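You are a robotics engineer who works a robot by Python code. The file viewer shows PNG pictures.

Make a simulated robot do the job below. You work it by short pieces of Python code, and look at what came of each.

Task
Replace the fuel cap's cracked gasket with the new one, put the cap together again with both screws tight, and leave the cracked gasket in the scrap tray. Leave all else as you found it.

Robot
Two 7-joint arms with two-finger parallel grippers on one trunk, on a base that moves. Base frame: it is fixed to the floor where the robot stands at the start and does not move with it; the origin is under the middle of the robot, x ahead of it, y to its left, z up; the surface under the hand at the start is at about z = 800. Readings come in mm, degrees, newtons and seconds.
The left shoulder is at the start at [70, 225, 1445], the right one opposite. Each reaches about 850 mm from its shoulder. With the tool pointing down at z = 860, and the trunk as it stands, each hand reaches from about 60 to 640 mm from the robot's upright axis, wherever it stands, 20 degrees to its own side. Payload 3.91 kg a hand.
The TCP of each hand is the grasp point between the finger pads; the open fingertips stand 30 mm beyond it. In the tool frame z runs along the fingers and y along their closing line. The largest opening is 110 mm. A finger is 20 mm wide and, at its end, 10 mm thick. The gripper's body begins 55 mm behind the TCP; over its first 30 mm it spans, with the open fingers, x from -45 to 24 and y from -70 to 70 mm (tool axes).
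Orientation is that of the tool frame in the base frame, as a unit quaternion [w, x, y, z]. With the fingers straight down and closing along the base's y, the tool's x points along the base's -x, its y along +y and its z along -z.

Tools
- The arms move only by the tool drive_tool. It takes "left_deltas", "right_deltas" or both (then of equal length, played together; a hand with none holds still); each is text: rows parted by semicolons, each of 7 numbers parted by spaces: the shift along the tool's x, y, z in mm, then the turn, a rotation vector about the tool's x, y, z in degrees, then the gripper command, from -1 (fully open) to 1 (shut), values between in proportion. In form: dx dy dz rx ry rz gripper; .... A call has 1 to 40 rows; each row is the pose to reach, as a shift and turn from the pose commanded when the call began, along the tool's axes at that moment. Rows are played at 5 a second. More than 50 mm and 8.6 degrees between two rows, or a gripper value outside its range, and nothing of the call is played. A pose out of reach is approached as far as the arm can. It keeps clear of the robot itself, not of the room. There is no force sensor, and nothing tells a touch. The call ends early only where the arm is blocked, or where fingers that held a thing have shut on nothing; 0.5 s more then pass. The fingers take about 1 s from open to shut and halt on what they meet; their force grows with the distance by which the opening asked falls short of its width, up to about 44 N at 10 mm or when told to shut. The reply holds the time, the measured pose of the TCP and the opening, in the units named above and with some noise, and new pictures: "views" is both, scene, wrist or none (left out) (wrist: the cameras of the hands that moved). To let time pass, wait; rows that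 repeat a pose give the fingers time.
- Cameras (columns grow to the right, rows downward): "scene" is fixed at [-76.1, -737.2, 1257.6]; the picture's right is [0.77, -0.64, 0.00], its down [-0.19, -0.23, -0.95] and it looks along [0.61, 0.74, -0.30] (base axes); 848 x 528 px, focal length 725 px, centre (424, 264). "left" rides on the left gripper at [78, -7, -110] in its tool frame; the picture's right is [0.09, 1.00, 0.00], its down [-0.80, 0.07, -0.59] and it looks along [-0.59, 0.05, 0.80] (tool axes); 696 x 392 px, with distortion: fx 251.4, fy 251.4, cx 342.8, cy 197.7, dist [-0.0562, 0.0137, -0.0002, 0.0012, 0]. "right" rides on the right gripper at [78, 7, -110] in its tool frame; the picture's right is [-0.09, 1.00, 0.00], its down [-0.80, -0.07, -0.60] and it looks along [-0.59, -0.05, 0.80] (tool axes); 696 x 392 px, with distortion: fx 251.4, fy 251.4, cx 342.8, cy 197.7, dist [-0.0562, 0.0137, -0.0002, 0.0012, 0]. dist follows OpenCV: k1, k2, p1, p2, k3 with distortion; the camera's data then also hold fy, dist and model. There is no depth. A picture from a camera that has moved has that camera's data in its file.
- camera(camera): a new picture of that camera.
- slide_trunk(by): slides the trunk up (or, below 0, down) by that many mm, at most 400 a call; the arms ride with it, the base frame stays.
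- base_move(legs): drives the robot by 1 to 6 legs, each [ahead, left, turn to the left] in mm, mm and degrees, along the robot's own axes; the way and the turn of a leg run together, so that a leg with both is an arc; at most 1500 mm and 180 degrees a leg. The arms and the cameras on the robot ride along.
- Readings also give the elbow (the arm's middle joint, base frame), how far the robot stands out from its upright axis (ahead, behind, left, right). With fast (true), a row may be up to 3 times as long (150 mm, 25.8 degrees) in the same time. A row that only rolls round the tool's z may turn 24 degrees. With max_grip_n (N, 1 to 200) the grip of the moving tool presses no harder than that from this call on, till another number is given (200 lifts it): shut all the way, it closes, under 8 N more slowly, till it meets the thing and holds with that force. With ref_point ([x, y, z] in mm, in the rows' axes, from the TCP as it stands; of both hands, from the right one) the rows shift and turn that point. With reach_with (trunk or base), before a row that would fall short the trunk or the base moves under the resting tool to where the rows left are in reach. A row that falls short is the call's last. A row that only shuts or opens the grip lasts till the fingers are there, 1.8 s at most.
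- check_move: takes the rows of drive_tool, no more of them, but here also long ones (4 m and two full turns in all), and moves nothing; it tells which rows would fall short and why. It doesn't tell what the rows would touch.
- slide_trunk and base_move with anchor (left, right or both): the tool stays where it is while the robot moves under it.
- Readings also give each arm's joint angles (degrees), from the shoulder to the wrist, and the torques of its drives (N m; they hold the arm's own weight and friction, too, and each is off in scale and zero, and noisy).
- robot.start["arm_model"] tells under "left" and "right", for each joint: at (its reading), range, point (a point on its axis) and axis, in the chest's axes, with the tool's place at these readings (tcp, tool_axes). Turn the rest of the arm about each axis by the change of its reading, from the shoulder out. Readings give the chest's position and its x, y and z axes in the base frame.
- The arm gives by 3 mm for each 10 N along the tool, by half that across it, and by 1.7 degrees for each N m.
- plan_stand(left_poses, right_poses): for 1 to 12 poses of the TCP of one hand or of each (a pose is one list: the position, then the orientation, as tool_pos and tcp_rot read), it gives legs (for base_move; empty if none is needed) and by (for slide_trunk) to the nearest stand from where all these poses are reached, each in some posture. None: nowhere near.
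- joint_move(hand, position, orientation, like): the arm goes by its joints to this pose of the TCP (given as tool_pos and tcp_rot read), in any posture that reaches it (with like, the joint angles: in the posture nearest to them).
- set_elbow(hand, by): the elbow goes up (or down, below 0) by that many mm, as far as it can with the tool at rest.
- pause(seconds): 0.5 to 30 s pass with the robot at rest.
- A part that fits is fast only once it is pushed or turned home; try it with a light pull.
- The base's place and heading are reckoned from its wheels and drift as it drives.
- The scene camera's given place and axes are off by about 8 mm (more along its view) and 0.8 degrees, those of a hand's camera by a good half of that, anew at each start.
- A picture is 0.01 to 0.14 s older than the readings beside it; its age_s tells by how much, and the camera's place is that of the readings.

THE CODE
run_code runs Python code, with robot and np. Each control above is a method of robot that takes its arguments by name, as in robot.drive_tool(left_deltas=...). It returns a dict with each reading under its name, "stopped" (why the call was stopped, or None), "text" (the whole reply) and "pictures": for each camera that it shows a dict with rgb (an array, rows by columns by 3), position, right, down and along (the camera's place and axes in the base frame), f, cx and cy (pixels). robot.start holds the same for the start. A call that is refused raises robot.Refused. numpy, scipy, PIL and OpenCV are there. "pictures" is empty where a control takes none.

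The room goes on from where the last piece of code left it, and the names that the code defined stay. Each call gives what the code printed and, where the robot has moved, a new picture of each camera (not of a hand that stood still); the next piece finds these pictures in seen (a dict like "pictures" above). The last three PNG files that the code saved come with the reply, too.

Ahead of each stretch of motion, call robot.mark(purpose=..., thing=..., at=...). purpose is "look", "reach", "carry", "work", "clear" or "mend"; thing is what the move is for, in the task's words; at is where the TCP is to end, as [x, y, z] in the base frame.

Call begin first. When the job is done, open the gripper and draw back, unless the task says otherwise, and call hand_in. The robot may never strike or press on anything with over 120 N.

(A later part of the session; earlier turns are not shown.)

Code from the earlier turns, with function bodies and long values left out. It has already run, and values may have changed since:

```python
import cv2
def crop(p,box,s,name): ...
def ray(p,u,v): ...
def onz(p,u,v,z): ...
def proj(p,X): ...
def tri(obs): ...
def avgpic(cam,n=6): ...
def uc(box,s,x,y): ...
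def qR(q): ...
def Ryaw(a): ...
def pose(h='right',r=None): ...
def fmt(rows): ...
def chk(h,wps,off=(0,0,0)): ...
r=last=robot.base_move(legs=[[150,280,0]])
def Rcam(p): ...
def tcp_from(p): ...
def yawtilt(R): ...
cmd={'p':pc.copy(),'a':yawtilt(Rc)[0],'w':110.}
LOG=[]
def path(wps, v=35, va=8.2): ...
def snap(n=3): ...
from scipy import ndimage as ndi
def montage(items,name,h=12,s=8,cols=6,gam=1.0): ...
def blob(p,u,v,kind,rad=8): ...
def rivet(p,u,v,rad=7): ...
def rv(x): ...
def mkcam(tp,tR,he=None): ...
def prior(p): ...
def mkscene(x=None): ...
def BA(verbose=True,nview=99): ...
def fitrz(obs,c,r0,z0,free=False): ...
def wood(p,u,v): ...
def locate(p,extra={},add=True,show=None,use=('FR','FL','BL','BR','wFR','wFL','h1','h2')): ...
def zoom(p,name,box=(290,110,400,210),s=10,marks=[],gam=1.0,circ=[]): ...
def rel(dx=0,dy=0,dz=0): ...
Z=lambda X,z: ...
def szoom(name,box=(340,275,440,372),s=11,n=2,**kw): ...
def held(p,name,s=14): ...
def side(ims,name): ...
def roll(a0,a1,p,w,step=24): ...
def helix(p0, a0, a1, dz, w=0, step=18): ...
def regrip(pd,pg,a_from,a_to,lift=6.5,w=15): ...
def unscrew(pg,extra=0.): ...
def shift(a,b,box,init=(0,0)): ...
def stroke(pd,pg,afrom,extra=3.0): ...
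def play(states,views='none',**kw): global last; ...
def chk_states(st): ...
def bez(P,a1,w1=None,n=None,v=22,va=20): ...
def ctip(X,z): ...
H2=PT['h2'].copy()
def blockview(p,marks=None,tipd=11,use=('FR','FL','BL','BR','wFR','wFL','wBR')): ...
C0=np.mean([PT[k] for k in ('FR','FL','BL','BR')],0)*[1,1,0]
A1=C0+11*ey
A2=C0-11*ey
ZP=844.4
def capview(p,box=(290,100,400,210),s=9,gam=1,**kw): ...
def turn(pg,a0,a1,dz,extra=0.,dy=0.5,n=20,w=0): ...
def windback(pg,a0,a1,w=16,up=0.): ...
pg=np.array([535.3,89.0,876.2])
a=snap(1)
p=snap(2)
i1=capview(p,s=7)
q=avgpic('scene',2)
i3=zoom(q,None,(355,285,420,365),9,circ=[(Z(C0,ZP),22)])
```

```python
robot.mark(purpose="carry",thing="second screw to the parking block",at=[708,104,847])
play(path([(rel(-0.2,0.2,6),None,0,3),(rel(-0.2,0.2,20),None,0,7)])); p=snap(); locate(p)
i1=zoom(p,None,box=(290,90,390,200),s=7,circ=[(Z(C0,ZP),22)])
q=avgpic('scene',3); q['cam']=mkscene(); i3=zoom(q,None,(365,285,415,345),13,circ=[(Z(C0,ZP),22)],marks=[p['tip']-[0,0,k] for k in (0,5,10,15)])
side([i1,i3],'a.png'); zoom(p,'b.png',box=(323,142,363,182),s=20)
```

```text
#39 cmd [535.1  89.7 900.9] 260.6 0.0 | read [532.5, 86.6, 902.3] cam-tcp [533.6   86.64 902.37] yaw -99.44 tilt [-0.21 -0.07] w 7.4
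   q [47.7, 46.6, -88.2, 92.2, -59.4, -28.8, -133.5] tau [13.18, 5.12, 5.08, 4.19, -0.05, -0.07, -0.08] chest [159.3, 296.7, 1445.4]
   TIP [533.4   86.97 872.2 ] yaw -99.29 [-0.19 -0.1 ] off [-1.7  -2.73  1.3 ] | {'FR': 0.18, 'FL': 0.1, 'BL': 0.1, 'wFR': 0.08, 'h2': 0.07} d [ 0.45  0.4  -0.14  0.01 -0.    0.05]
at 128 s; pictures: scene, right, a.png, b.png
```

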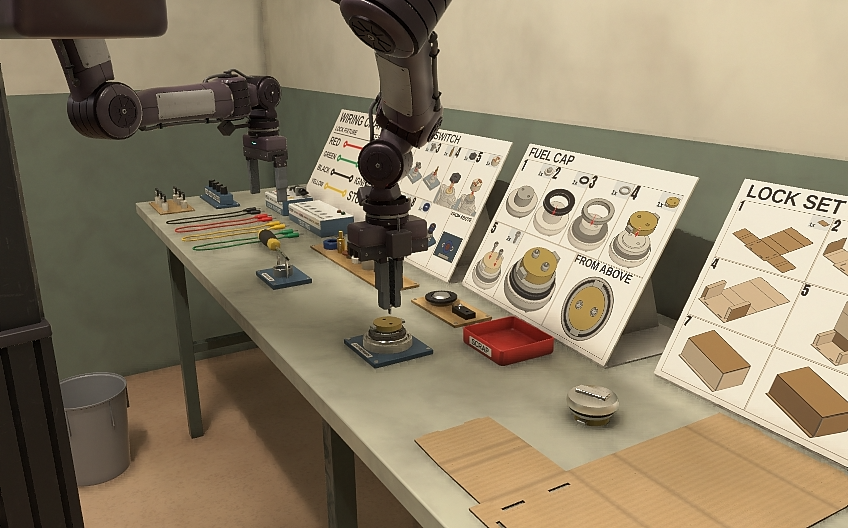

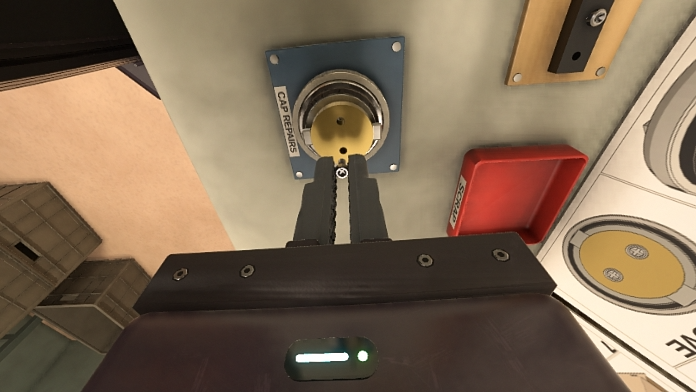

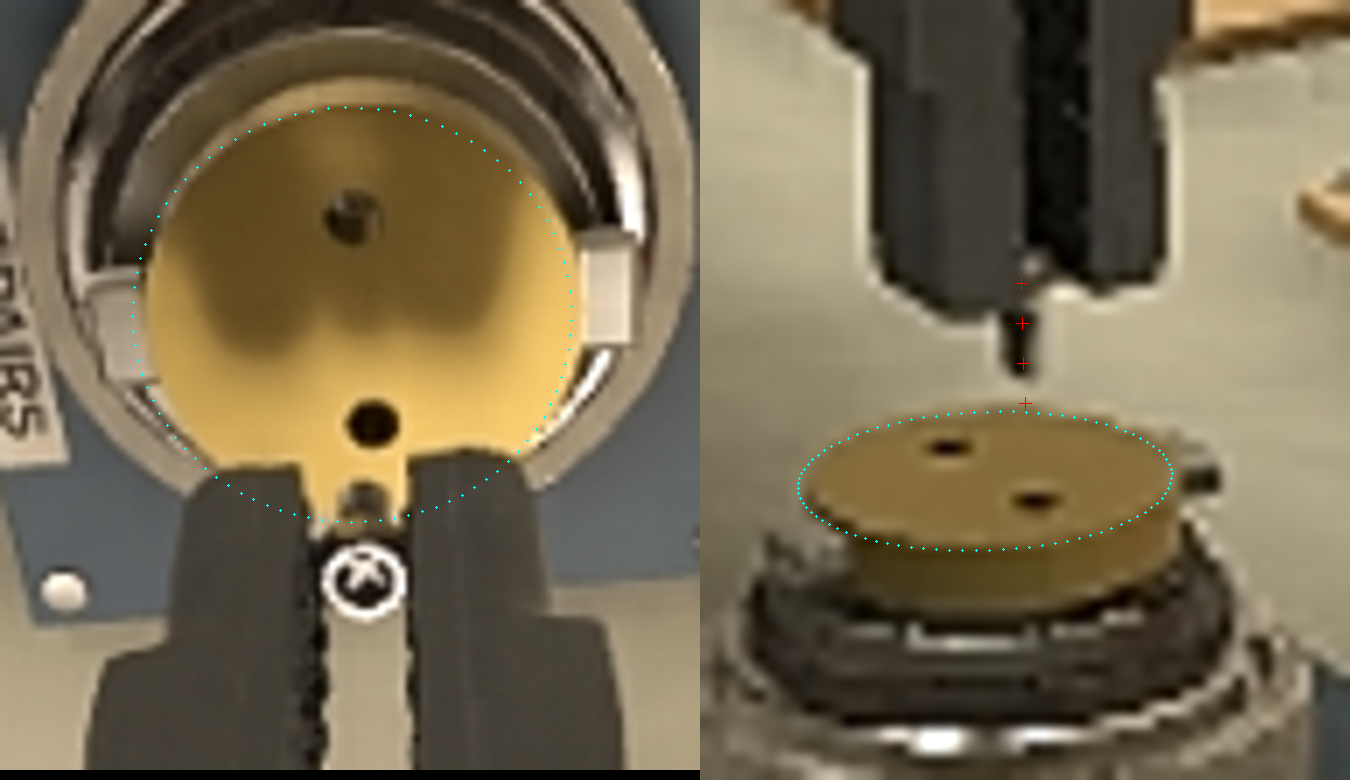

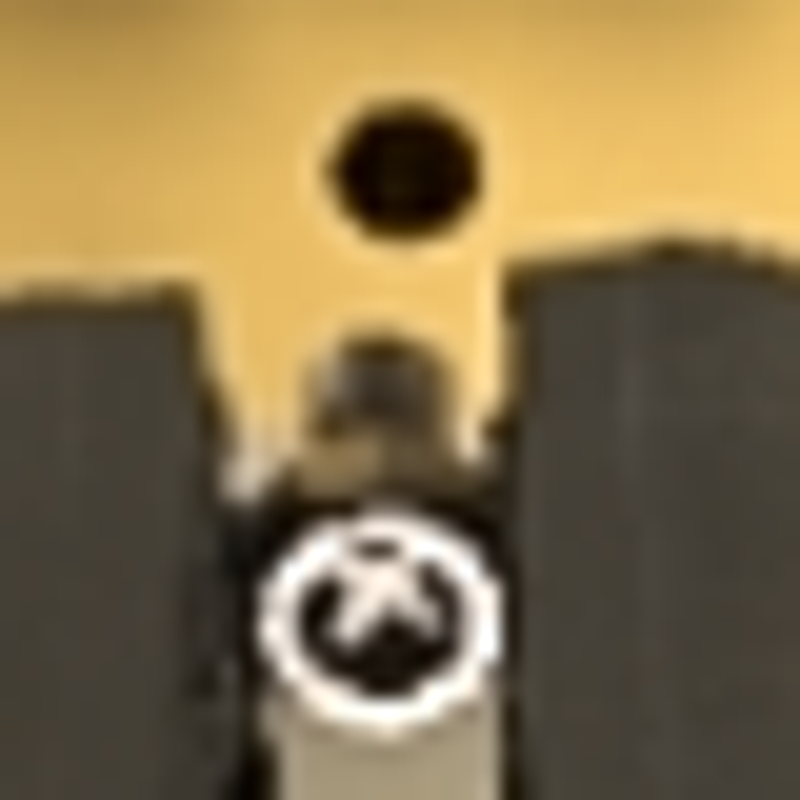

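```python
OFF=np.array([-1.6,-2.7,0.3])
st=bez([ctip(H2,880)-[60,0,0],ctip(H2,870),ctip(H2,832)],80.6,va=8.58)+[(ctip(H2,829),80.6,0)]
t=chk_states(st); print(t)
if 'every' in t:
    play(st); p=snap(); blockview(p)
```

```text
every row is in reach
#40 cmd [709.79 106.27 858.7 ] 80.6 0 | read [707.9, 105.1, 859.3] cam-tcp [708.9  106.01 858.09] yaw 80.66 tilt [-0.25 -0.02] w 7.4
   q [45.1, 11.8, -47.4, 27.9, -54.8, -40.6, -5.3] tau [19.06, 2.0, 1.34, 5.94, -0.15, -0.13, -0.15] chest [159.9, 299.2, 1445.3]
   TIP [708.58 104.99 828.09] yaw 80.68 [-0.24 -0.01] off [-1.21 -1.28 -0.61] | {'FL': 0.12, 'BL': 0.19, 'wFR': 0.43, 'wBR': 0.25} d [ 0.31 -0.56 -0.6  -0.01  0.04  0.1 ]
at 133 s; pictures: scene, right, a.png
```

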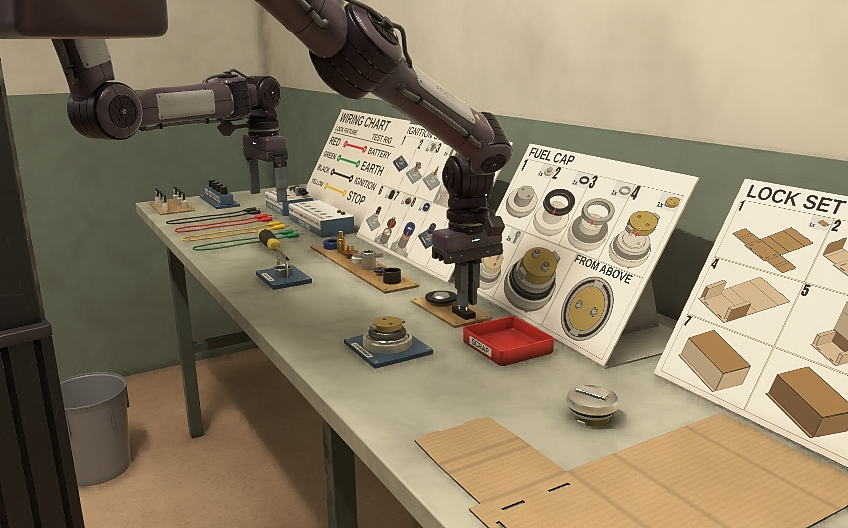

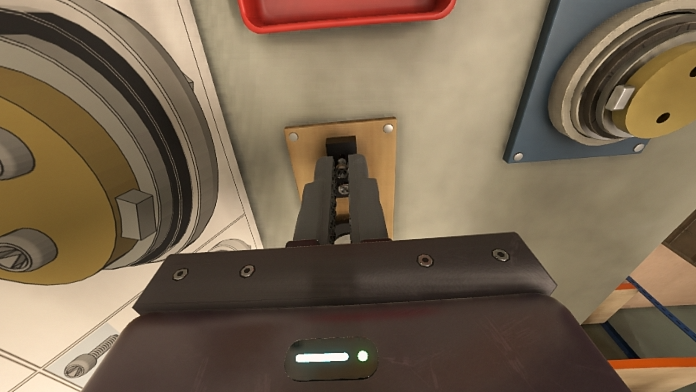

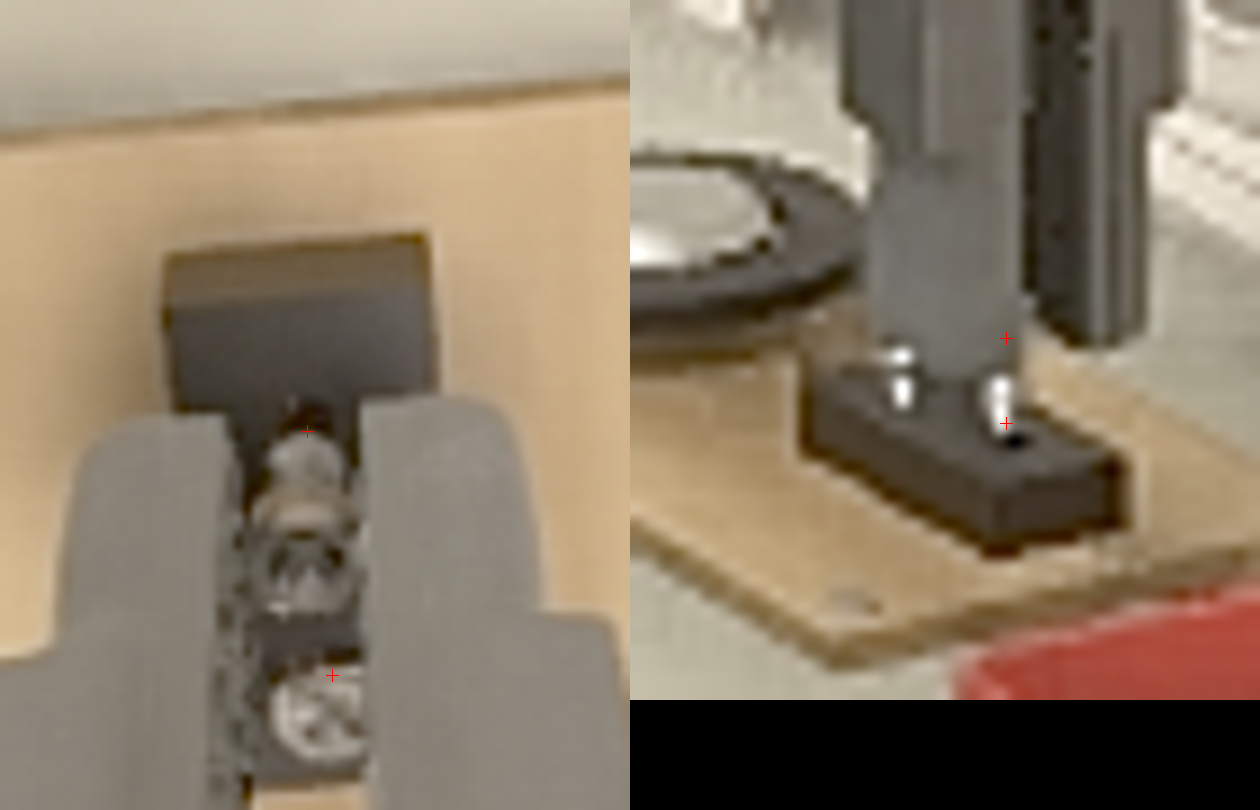

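```python
play([(rel(-0.35,-1.6,0),80.6,0)]); p=snap(); blockview(p)
```

```text
#41 cmd [709.44 104.67 858.7 ] 80.6 0 | read [706.2, 102.9, 858.7] cam-tcp [705.85 102.94 858.85] yaw 80.83 tilt [-0.31 -0.04] w 7.4
   q [44.6, 12.6, -47.5, 29.2, -55.3, -40.8, -4.7] tau [18.37, 1.81, 1.85, 5.78, -0.13, -0.15, 0.03] chest [159.8, 299.0, 1445.3]
   TIP [706.33 102.69 828.39] yaw 80.74 [-0.27 -0.02] off [-3.11 -1.98 -0.31] | {'FL': 0.13, 'BL': 0.27, 'wBR': 0.11} d [ 0.45 -0.22 -0.39 -0.02 -0.04 -0.01]
at 134 s; pictures: scene, a.png
```

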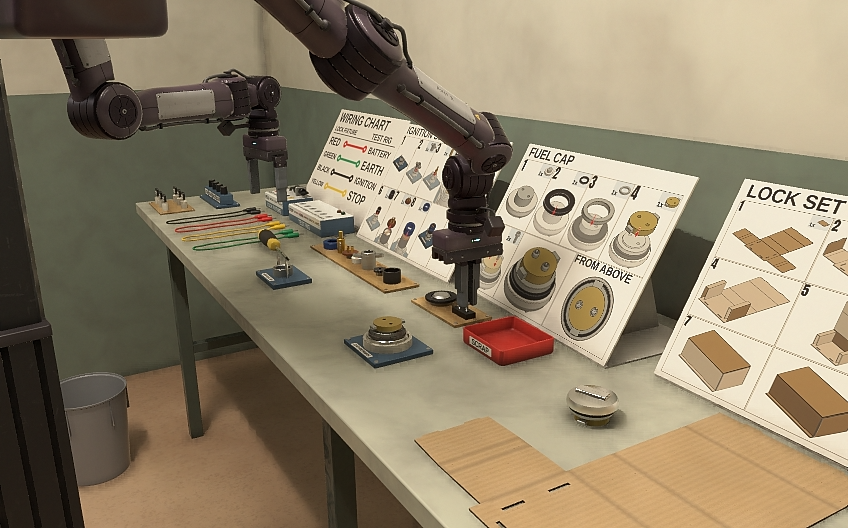

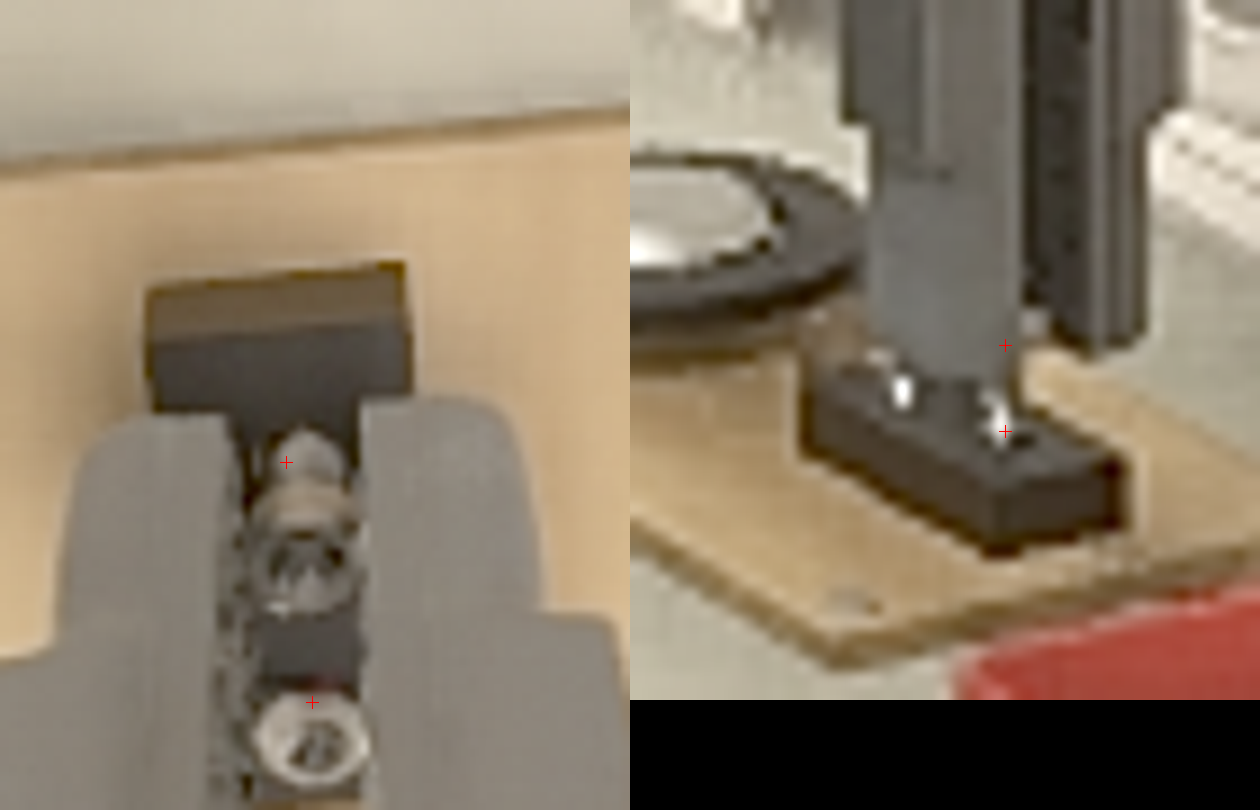

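```python
play([(np.array([710.1,105.55,858.7]),80.6,0)]+[(np.array([710.1,105.55,858.7-1.3*i]),80.6,0) for i in (1,2,3)]); p=snap(); blockview(p)
```

```text
#42 cmd [710.1  105.55 854.8 ] 80.6 0 | read [706.6, 103.7, 856.0] cam-tcp [706.65 103.77 853.87] yaw 80.78 tilt [-0.35 -0.01] w 7.4
   q [44.9, 11.9, -47.6, 27.7, -54.4, -40.4, -5.7] tau [18.22, 1.96, 1.34, 6.06, -0.02, -0.09, 0.01] chest [159.8, 299.1, 1445.3]
   TIP [707.13 103.62 825.08] yaw 80.85 [-0.36  0.06] off [-2.97 -1.93  0.28] | {'FL': 0.05, 'BL': 0.1, 'wFR': 0.48, 'wBR': 0.08} d [ 0.7  -0.14  0.15  0.02  0.07  0.  ]
at 135 s; pictures: scene, right, a.png
```

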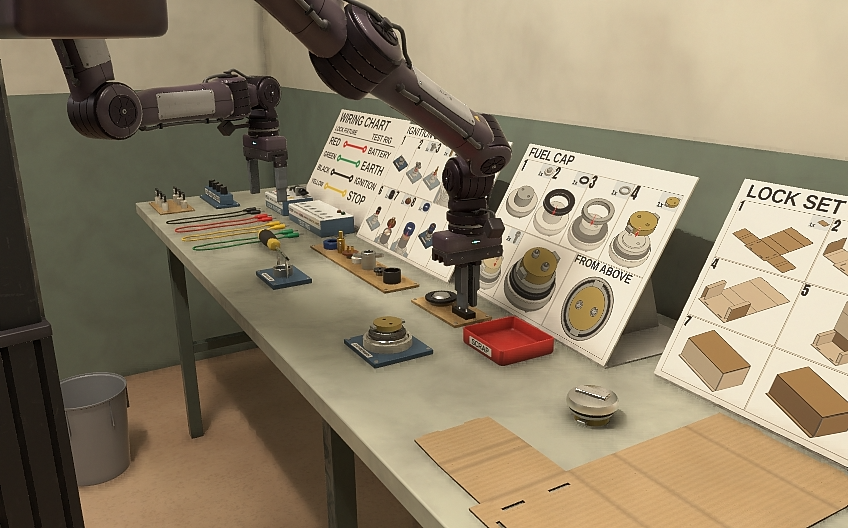

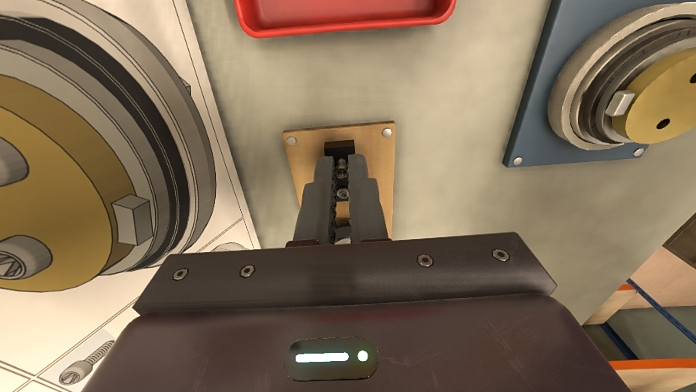

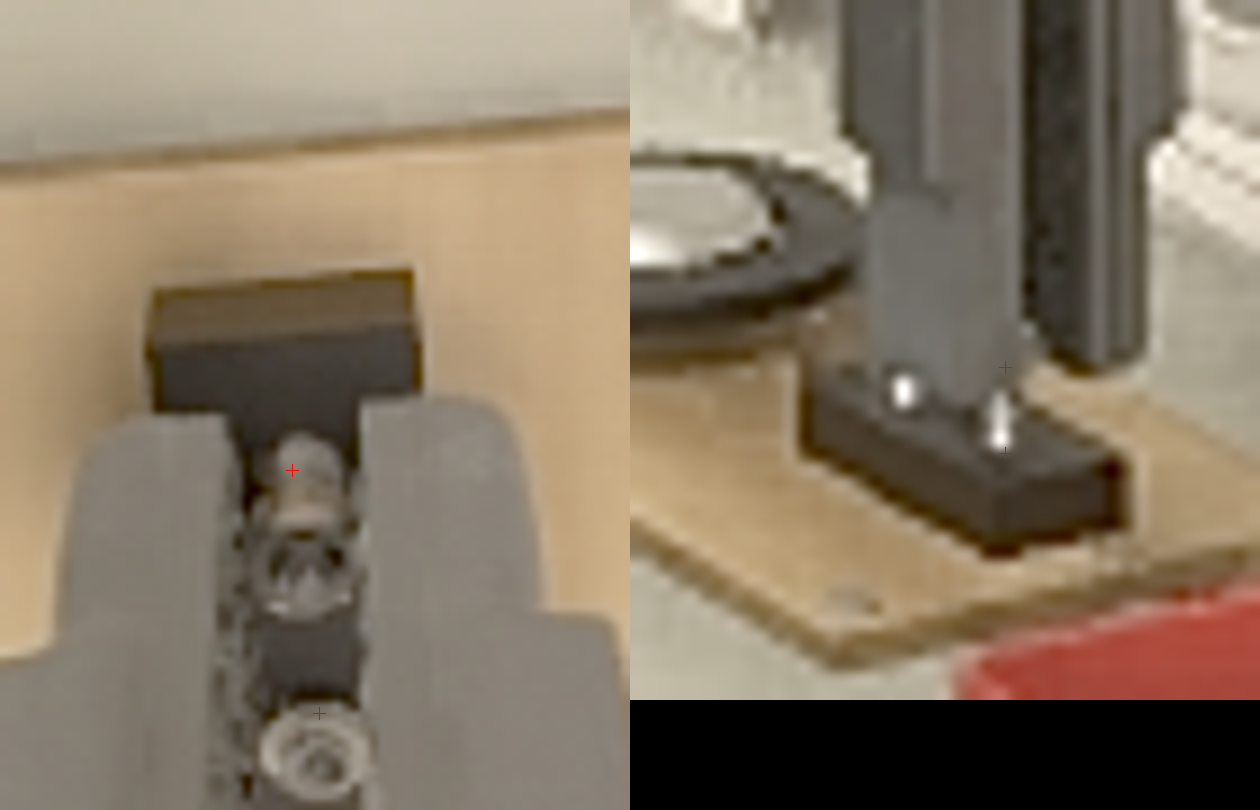

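```python
play([(np.array([710.6,105.55,854.8-2.4*i]),80.6,0) for i in (0.3,1,2,3)]); p=snap(); blockview(p)
```

```text
#43 cmd [710.6  105.55 847.6 ] 80.6 0 | read [708.4, 105.0, 847.2] cam-tcp [709.54 105.12 846.59] yaw 80.72 tilt [-0.34  0.08] w 7.4
   q [46.0, 9.7, -47.5, 22.4, -51.9, -39.0, -9.0] tau [19.2, 1.42, 1.07, 6.15, 0.08, -0.11, 0.0] chest [159.9, 299.3, 1445.3]
   TIP [709.04 104.25 816.92] yaw 80.83 [-0.45  0.02] off [-1.56 -1.3  -0.68] | {'FL': 0.1, 'BL': 0.15, 'wFR': 0.52, 'wBR': 0.1} d [ 0.31 -0.82  0.03  0.01  0.16  0.09]
at 136 s; pictures: scene, right, a.png
```

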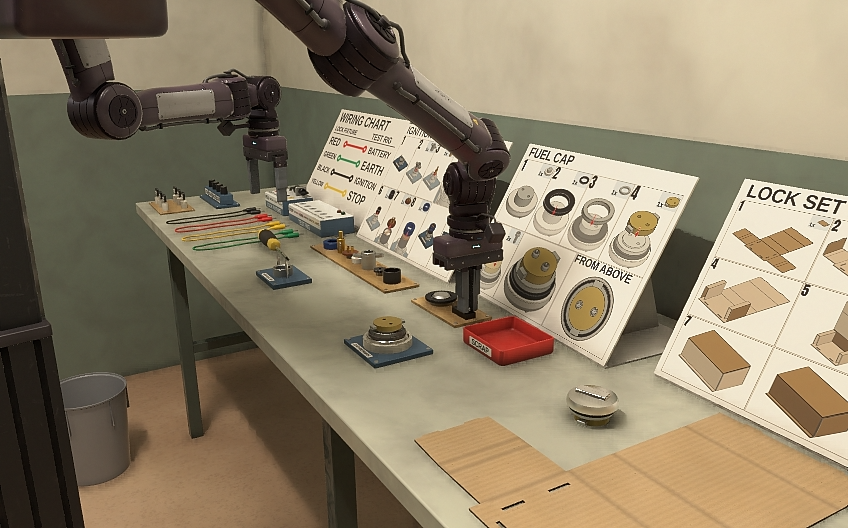

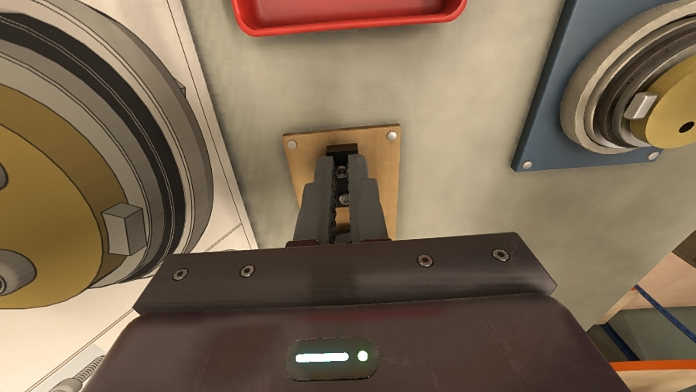

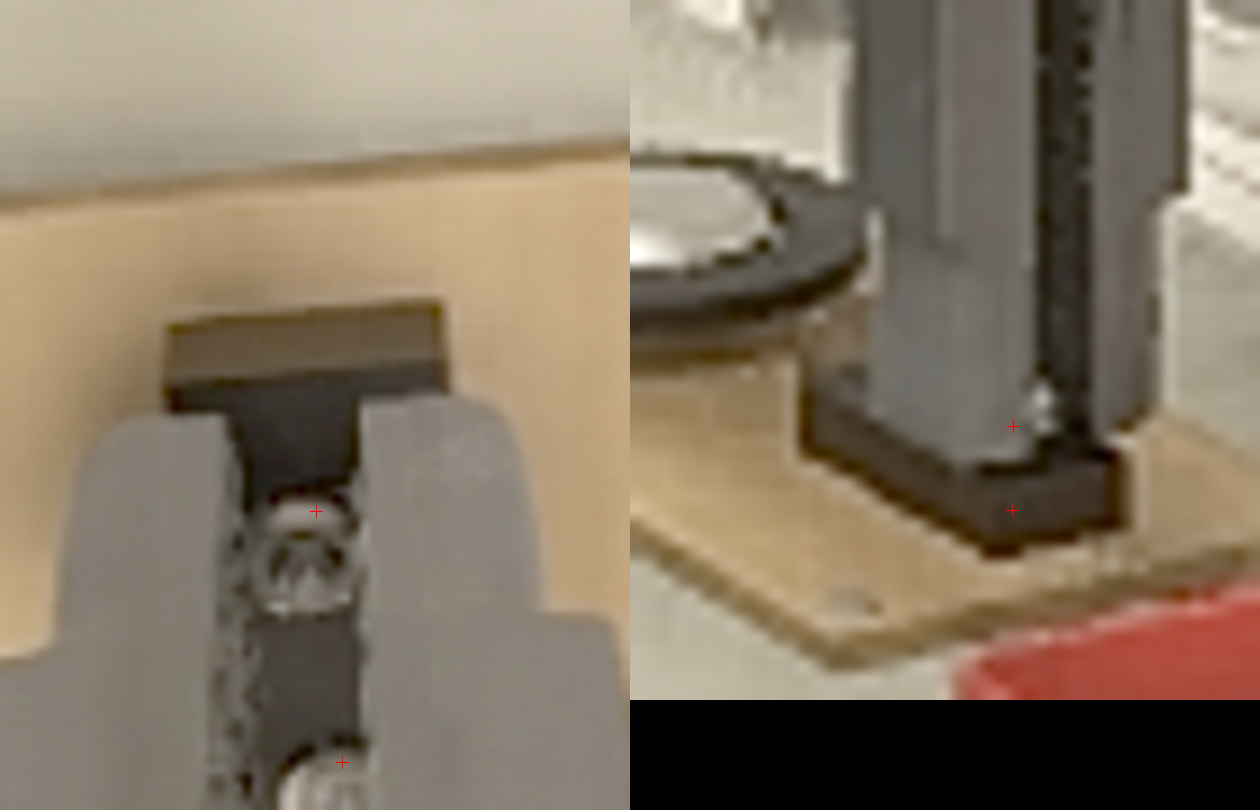

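```python
robot.mark(purpose="clear",thing="second screw in the parking block",at=[708,104,866])
play([(cmd['p'],80.6,16),(rel(0,0,8),80.6,16),(rel(-2,0,19),80.6,16)])
OFF=np.array([-2.3,-2.3,1.4])
CP=C0+[1.0,0.3,0]
robot.mark(purpose="reach",thing="brass plate of the fuel cap",at=[535,97,867])
st=bez([ctip(H2,880)-[20,0,0],ctip(CP,900),ctip(CP,853)],-9.4,62,va=8.58)
t=chk_states(st); print(t)
WB=(270,90,420,225)
if 'every' in t:
    play(st); p=snap(); capview(p,box=WB,s=8)
```

```text
every row is in reach
#44 cmd [537.84  99.46 881.6 ] -9.4 62 | read [535.6, 96.6, 882.3] cam-tcp [536.3   98.39 881.08] yaw -9.52 tilt [-0.2   0.15] w 62.4
   q [1.4, 21.2, -16.1, 85.4, -66.8, -67.2, 91.4] tau [8.89, 3.82, 1.95, 7.88, 0.04, -0.06, -0.07] chest [158.6, 297.8, 1443.2]
   TIP [535.64  97.64 851.67] yaw -9.51 [-0.18  0.09] off [-2.2  -1.82  0.07] | {'FL': 0.04} d [-0.22  0.1  -0.02  0.01  0.02  0.01]
at 141 s; pictures: scene, right, a.png
```

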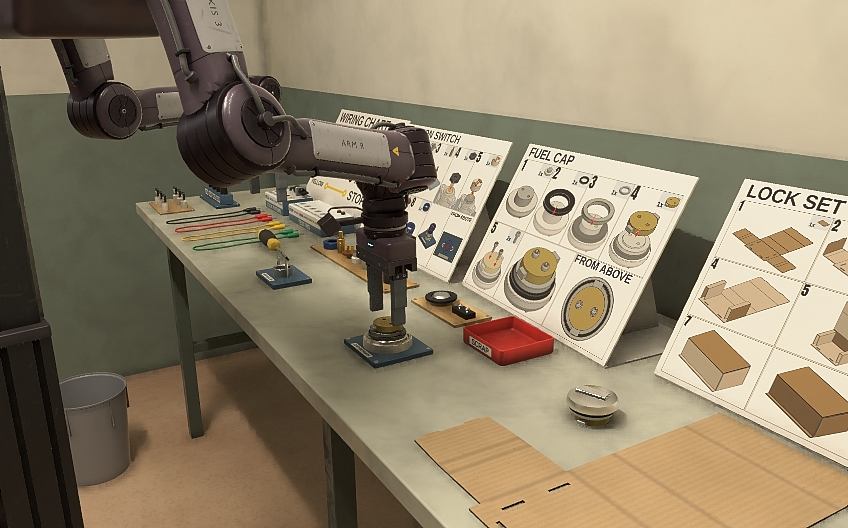

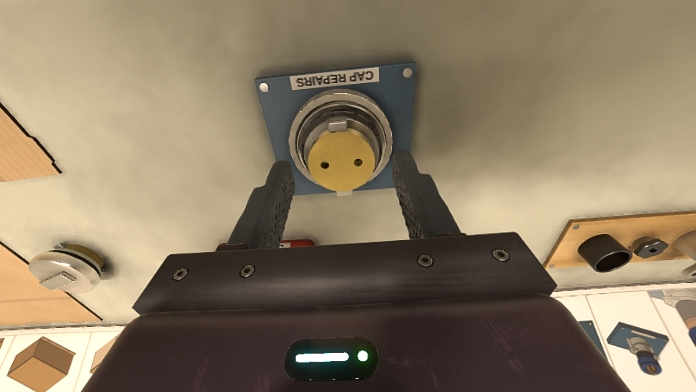

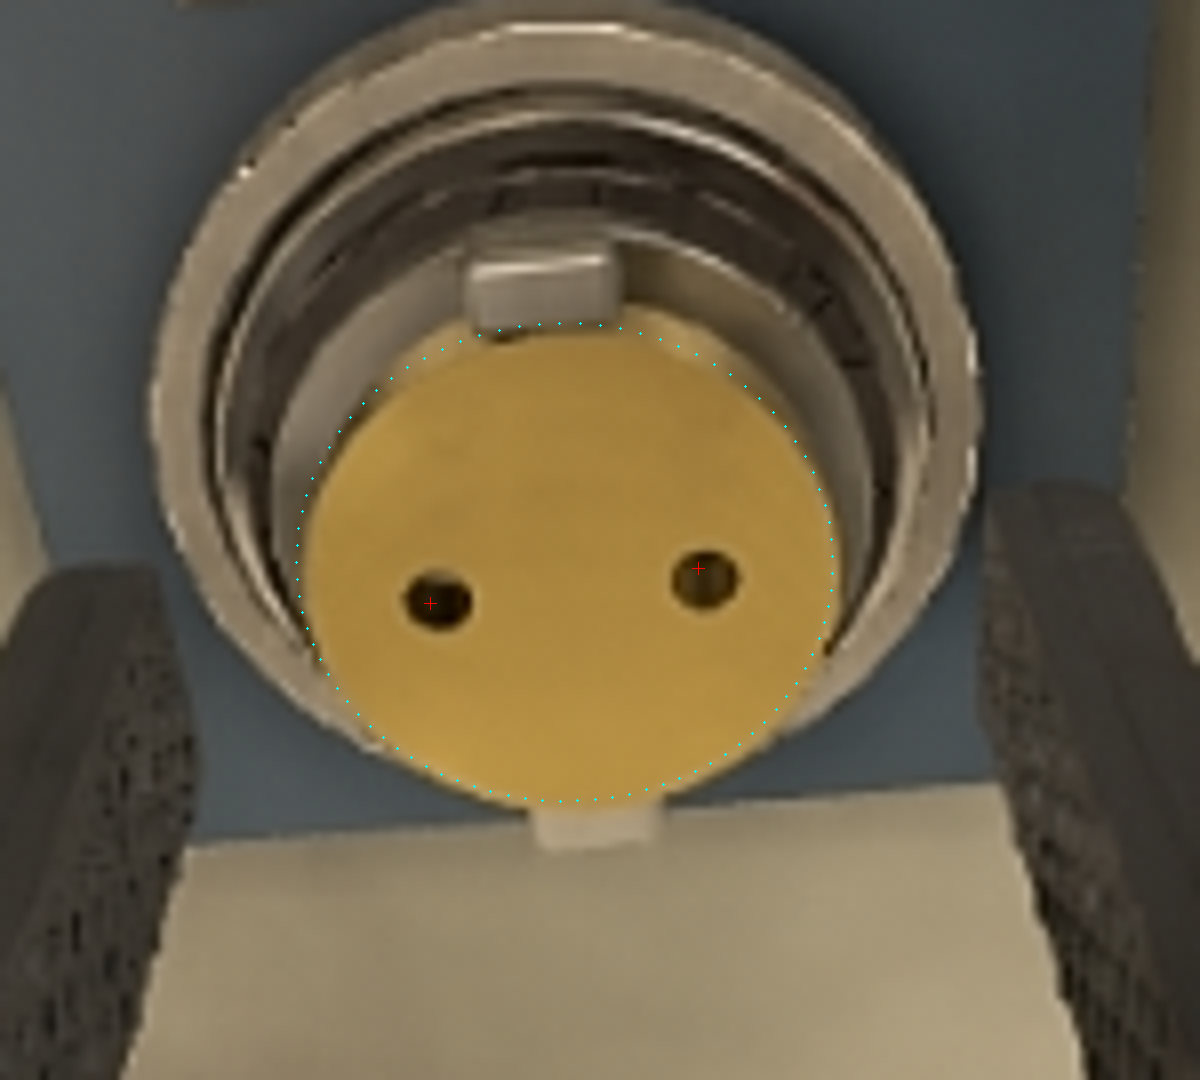

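```python
def rivet(p,u,v,rad=7):
    H,W=p['rgb'].shape[:2]
    if not(3<u<W-4 and 2<v<H-4): return None
    s=4;h=14
    A=np.array([[1/s,0,u-h],[0,1/s,v-h]])
    im=cv2.warpAffine(p['rgb'].astype(np.float32),A,(2*h*s,2*h*s),flags=cv2.INTER_CUBIC|cv2.WARP_INVERSE_MAP)
    g=im@np.array([.3,.59,.11]); yy,xx=np.mgrid[:2*h*s,:2*h*s]; rr=np.hypot(xx/s-h,yy/s-h)
    bl=((im[...,2]-im[...,0])>-4)&(rr<12)
    if bl.sum()<600: return None
    bg=np.median(g[bl]); m=g>bg*1.22+3
    lab,n=ndi.label(m); best=None
    for k in range(1,n+1):
        yy,xx=np.nonzero(lab==k)
        if not 14*s*s<len(xx)<200*s*s: continue
        c=np.array([xx.mean()/s+u-h,yy.mean()/s+v-h]); d=np.hypot(c[0]-u,c[1]-v)
        if d<rad and (best is None or d<best[0]): best=(d,c)
    return None if best is None else best[1]
locate(p)
def pair(a,b): return (a+b)/2, round(float(np.degrees(np.arctan2(-(a-b)[0],(a-b)[1]))),2), round(float(np.linalg.norm(a-b)),2)
cp,ang,d=pair(onz(p['cam'],*uc(WB,8,705,579),ZP),onz(p['cam'],*uc(WB,8,438,601),ZP)); print(cp,ang,d)
OFF=np.array([-2.2,-2.1,0.7])
play(path([(ctip(cp,837.0),ang,54)],v=5.5)+[(ctip(cp,837.0),ang,0)],max_grip_n=25); p=snap(); i1=capview(p,box=WB,s=6)
if 40<last['right_width']<46:
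    robot.mark(purpose="carry",thing="brass plate to the bench",at=[478,-28,832])
    play(path([(rel(0,0,5),None,0,2.5),(rel(0,0,24),None,0,8)])); p=snap(); i2=capview(p,box=(270,70,420,225),s=6)
    side([i1,i2],'a.png')
szoom('c.png')
```

```text
TIP [535.71  97.66 851.67] yaw -9.47 [-0.17  0.09] off [-2.13 -1.8   0.07] | {'FR': 0.06, 'FL': 0.1} d [-0.15  0.12 -0.02  0.    0.01  0.05]
[535.61  97.14 844.4 ] -9.54 22.11
#45 cmd [537.81  99.24 866.3 ] -9.5 0 | read [535.8, 97.8, 867.4] cam-tcp [536.7   98.82 865.55] yaw -9.46 tilt [-0.16 -0.19] w 43.3
   q [2.0, 22.4, -19.5, 83.2, -61.0, -65.2, 88.4] tau [8.92, 3.1, 1.8, 6.85, -0.08, -0.07, -0.03] chest [158.3, 297.7, 1443.3]
   TIP [536.    97.69 836.53] yaw -9.39 [-0.17 -0.24] off [-1.81 -1.55  0.23] | {'FR': 0.06, 'FL': 0.04} d [-0.16 -0.49  0.06 -0.04  0.02  0.04]
#46 cmd [537.81  99.24 890.3 ] -9.5 0.0 | read [534.8, 97.1, 890.9] cam-tcp [537.48  98.02 891.26] yaw -9.40 tilt [-0.18 -0.28] w 42.9
   q [1.1, 19.9, -14.0, 86.6, -70.3, -69.5, 93.1] tau [8.57, 2.95, 1.83, 8.28, -0.15, -0.17, 0.0] chest [158.7, 297.7, 1443.2]
   TIP [535.5   97.57 860.68] yaw -9.30 [-0.23 -0.24] off [-2.3  -1.68  0.38] | {'FR': 0.13, 'FL': 0.17} d [-0.52  0.13 -0.4   0.01  0.02  0.05]
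at 144 s; pictures: scene, right, a.png, c.png
```

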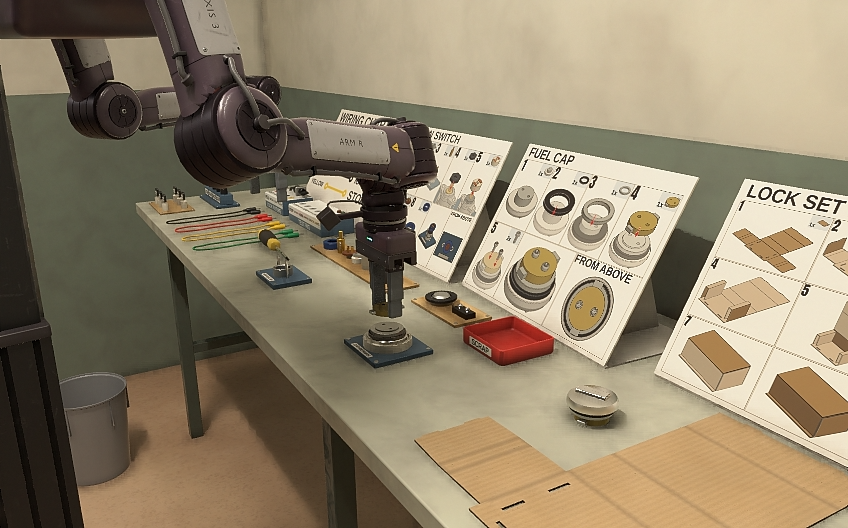

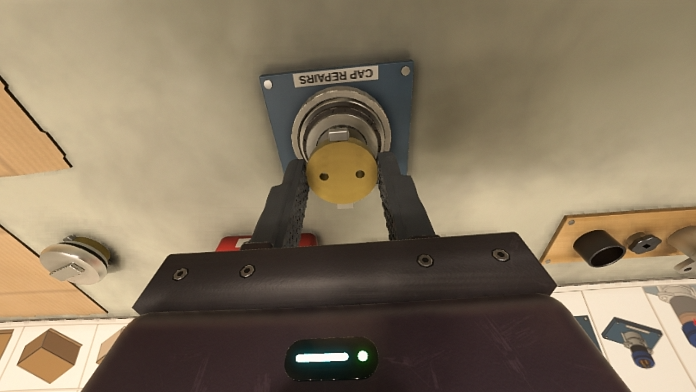

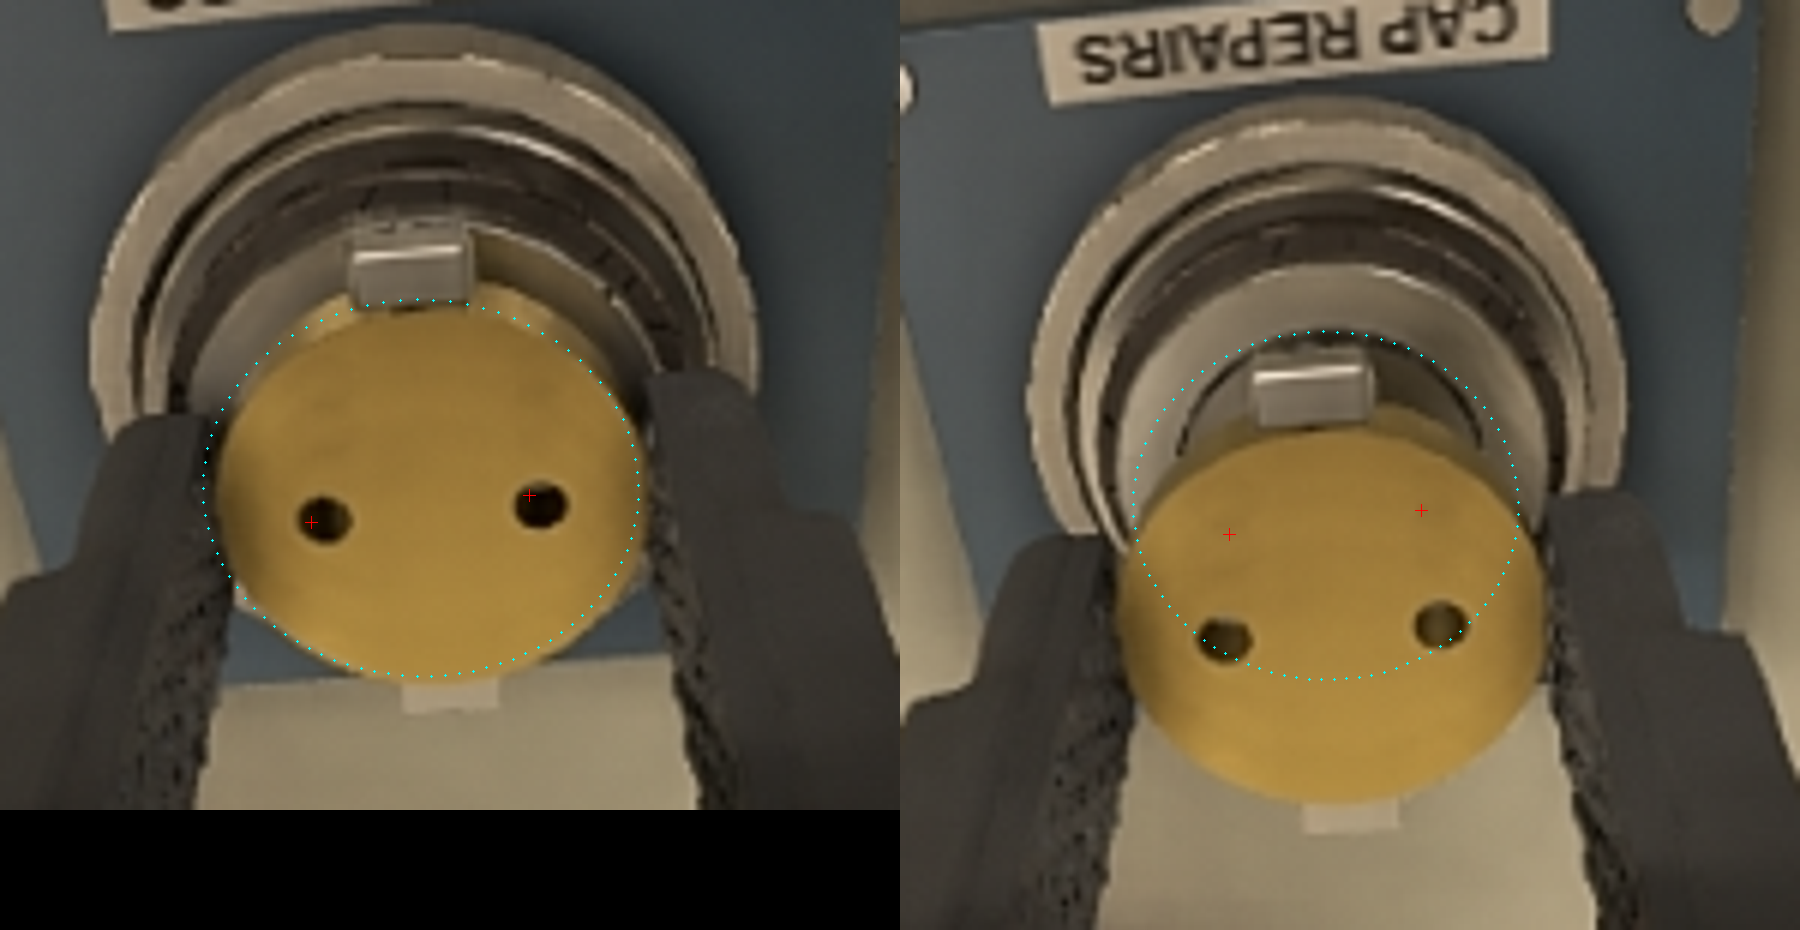

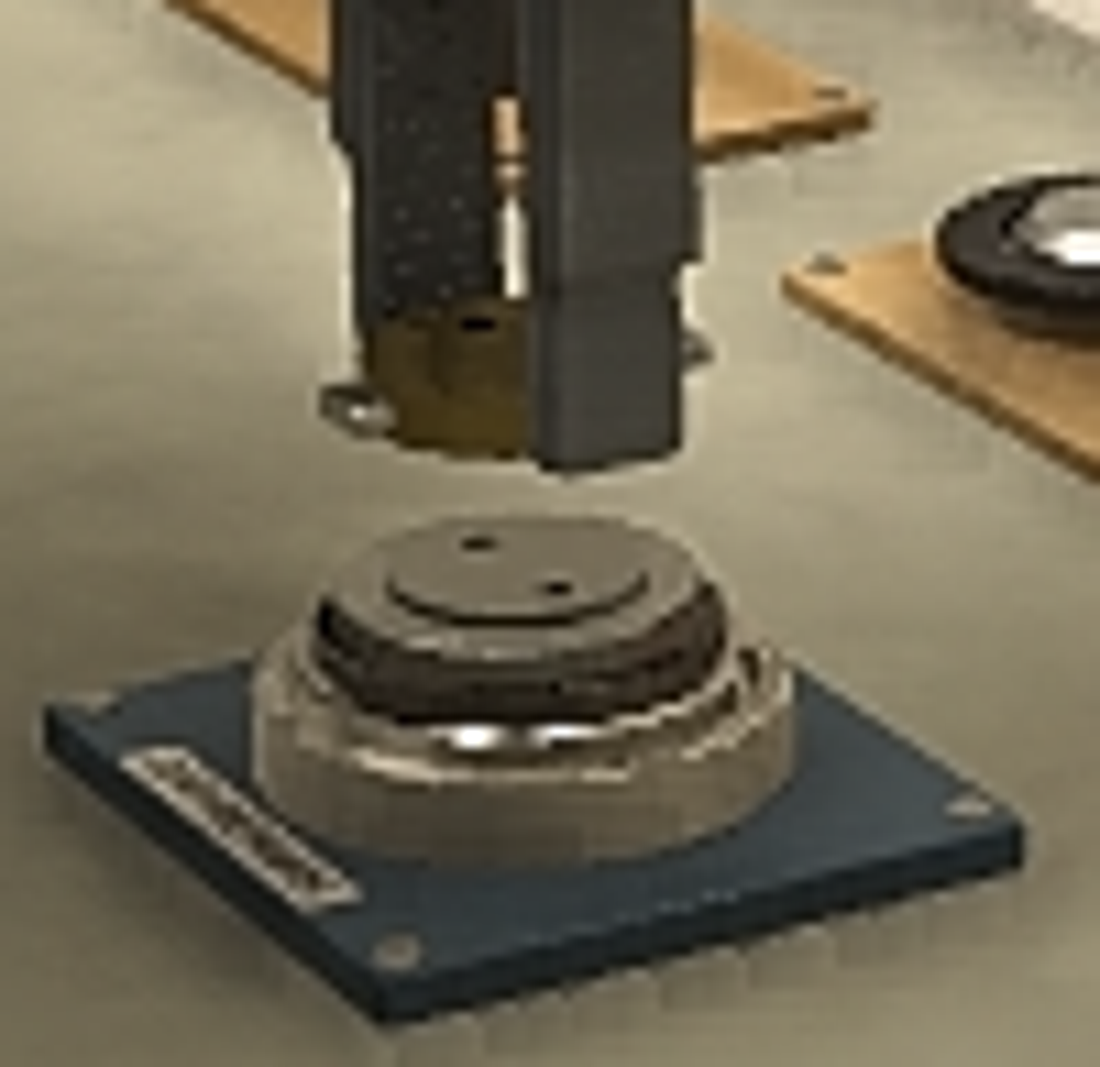

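```python
PP=np.array([478.,-22,0]); PR=np.array([556.,-36,0])
st=bez([ctip(PP,865)+[10,25,0],ctip(PP,850),ctip(PP,806)],-9.5,v=20)+[(ctip(PP,803),-9.5,0),(ctip(PP,800.6),-9.5,0)]
t=chk_states(st); print(t)
if 'every' in t:
    play(st); p=snap(); i1=capview(p,box=WB,s=5)
    q=avgpic('scene',2); q['cam']=mkscene(); i3=zoom(q,None,(385,345,465,410),9,circ=[(Z(PP,800),22)]); side([i1,i3],'a.png')
```

```text
every row is in reach
#47 cmd [480.2 -19.9 829.9] -9.5 0 | read [477.8, -22.2, 830.8] cam-tcp [479.19 -20.68 830.95] yaw -9.43 tilt [-0.33 -0.25] w 42.9
   q [-10.9, 34.6, -12.1, 83.7, -52.4, -50.7, 75.7] tau [6.38, 8.13, 3.53, 6.42, -0.12, -0.09, -0.06] chest [157.3, 297.0, 1445.6]
   TIP [478.01 -21.92 800.85] yaw -9.33 [-0.29 -0.21] off [-2.19 -2.02  0.95] | {'FR': 0.14, 'FL': 0.06} d [-0.34 -0.37 -0.03  0.02  0.    0.09]
at 147 s; pictures: scene, right, a.png
```

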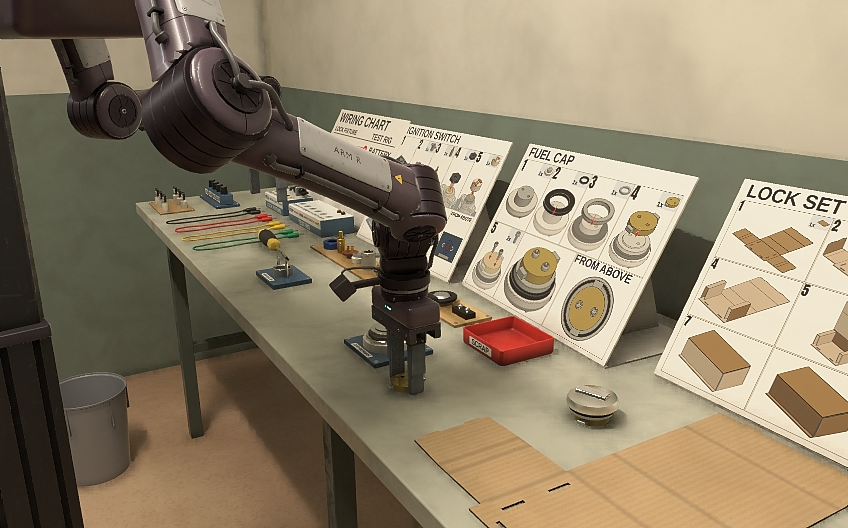

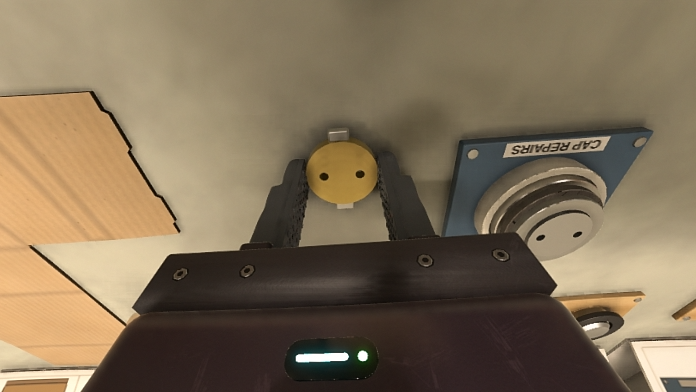

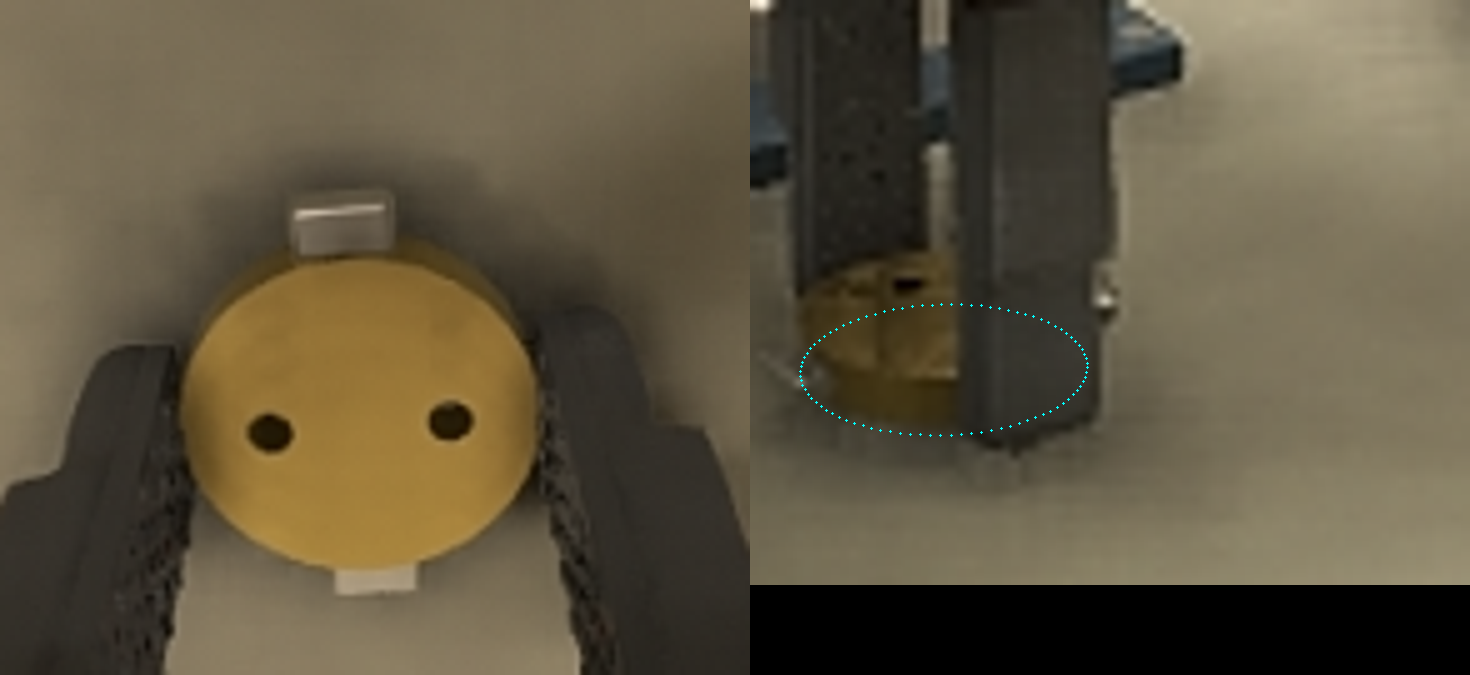

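```python
robot.mark(purpose="clear",thing="brass plate on the bench",at=[478,-22,846])
play([(cmd['p'],-9.5,64),(rel(0,0,6),-9.5,64),(rel(0,0,16),-9.5,64)])
robot.mark(purpose="reach",thing="steel ring of the fuel cap",at=[535,97,861])
st=bez([ctip(PP,865),ctip(C0,875),ctip(C0,843)],-9.4,64,v=22)
play(st); p=snap(); locate(p)
zoom(p,'a.png',box=(270,95,420,215),s=8,marks=[Z(A1,835.5),Z(A2,835.5)],circ=[(Z(C0,835),25.5),(Z(C0,830.4),28.5),(Z(C0,835.5),17)])
zoom(LOG[47],'b.png',box=(460,145,620,270),s=8,marks=[Z(A1,835.5),Z(A2,835.5)],circ=[(Z(C0,835),25.5),(Z(C0,830.4),28.5),(Z(C0,835.5),17)])
```

```text
#48 cmd [536.74  98.96 872.3 ] -9.4 64 | read [534.3, 99.4, 873.7] cam-tcp [535.67  98.24 873.1 ] yaw -9.43 tilt [-0.13  0.07] w 63.9
   q [1.4, 21.8, -17.8, 84.4, -63.4, -66.2, 89.4] tau [7.94, 3.83, 1.38, 7.59, 0.07, -0.03, -0.07] chest [158.6, 297.9, 1445.6]
   TIP [535.32  98.02 843.43] yaw -9.36 [-0.1   0.05] off [-1.42 -0.95  1.13] | {'FR': 0.08, 'FL': 0.05} d [ 0.39 -0.83  0.02 -0.04 -0.02  0.05]
at 151 s; pictures: scene, right, a.png, b.png
```

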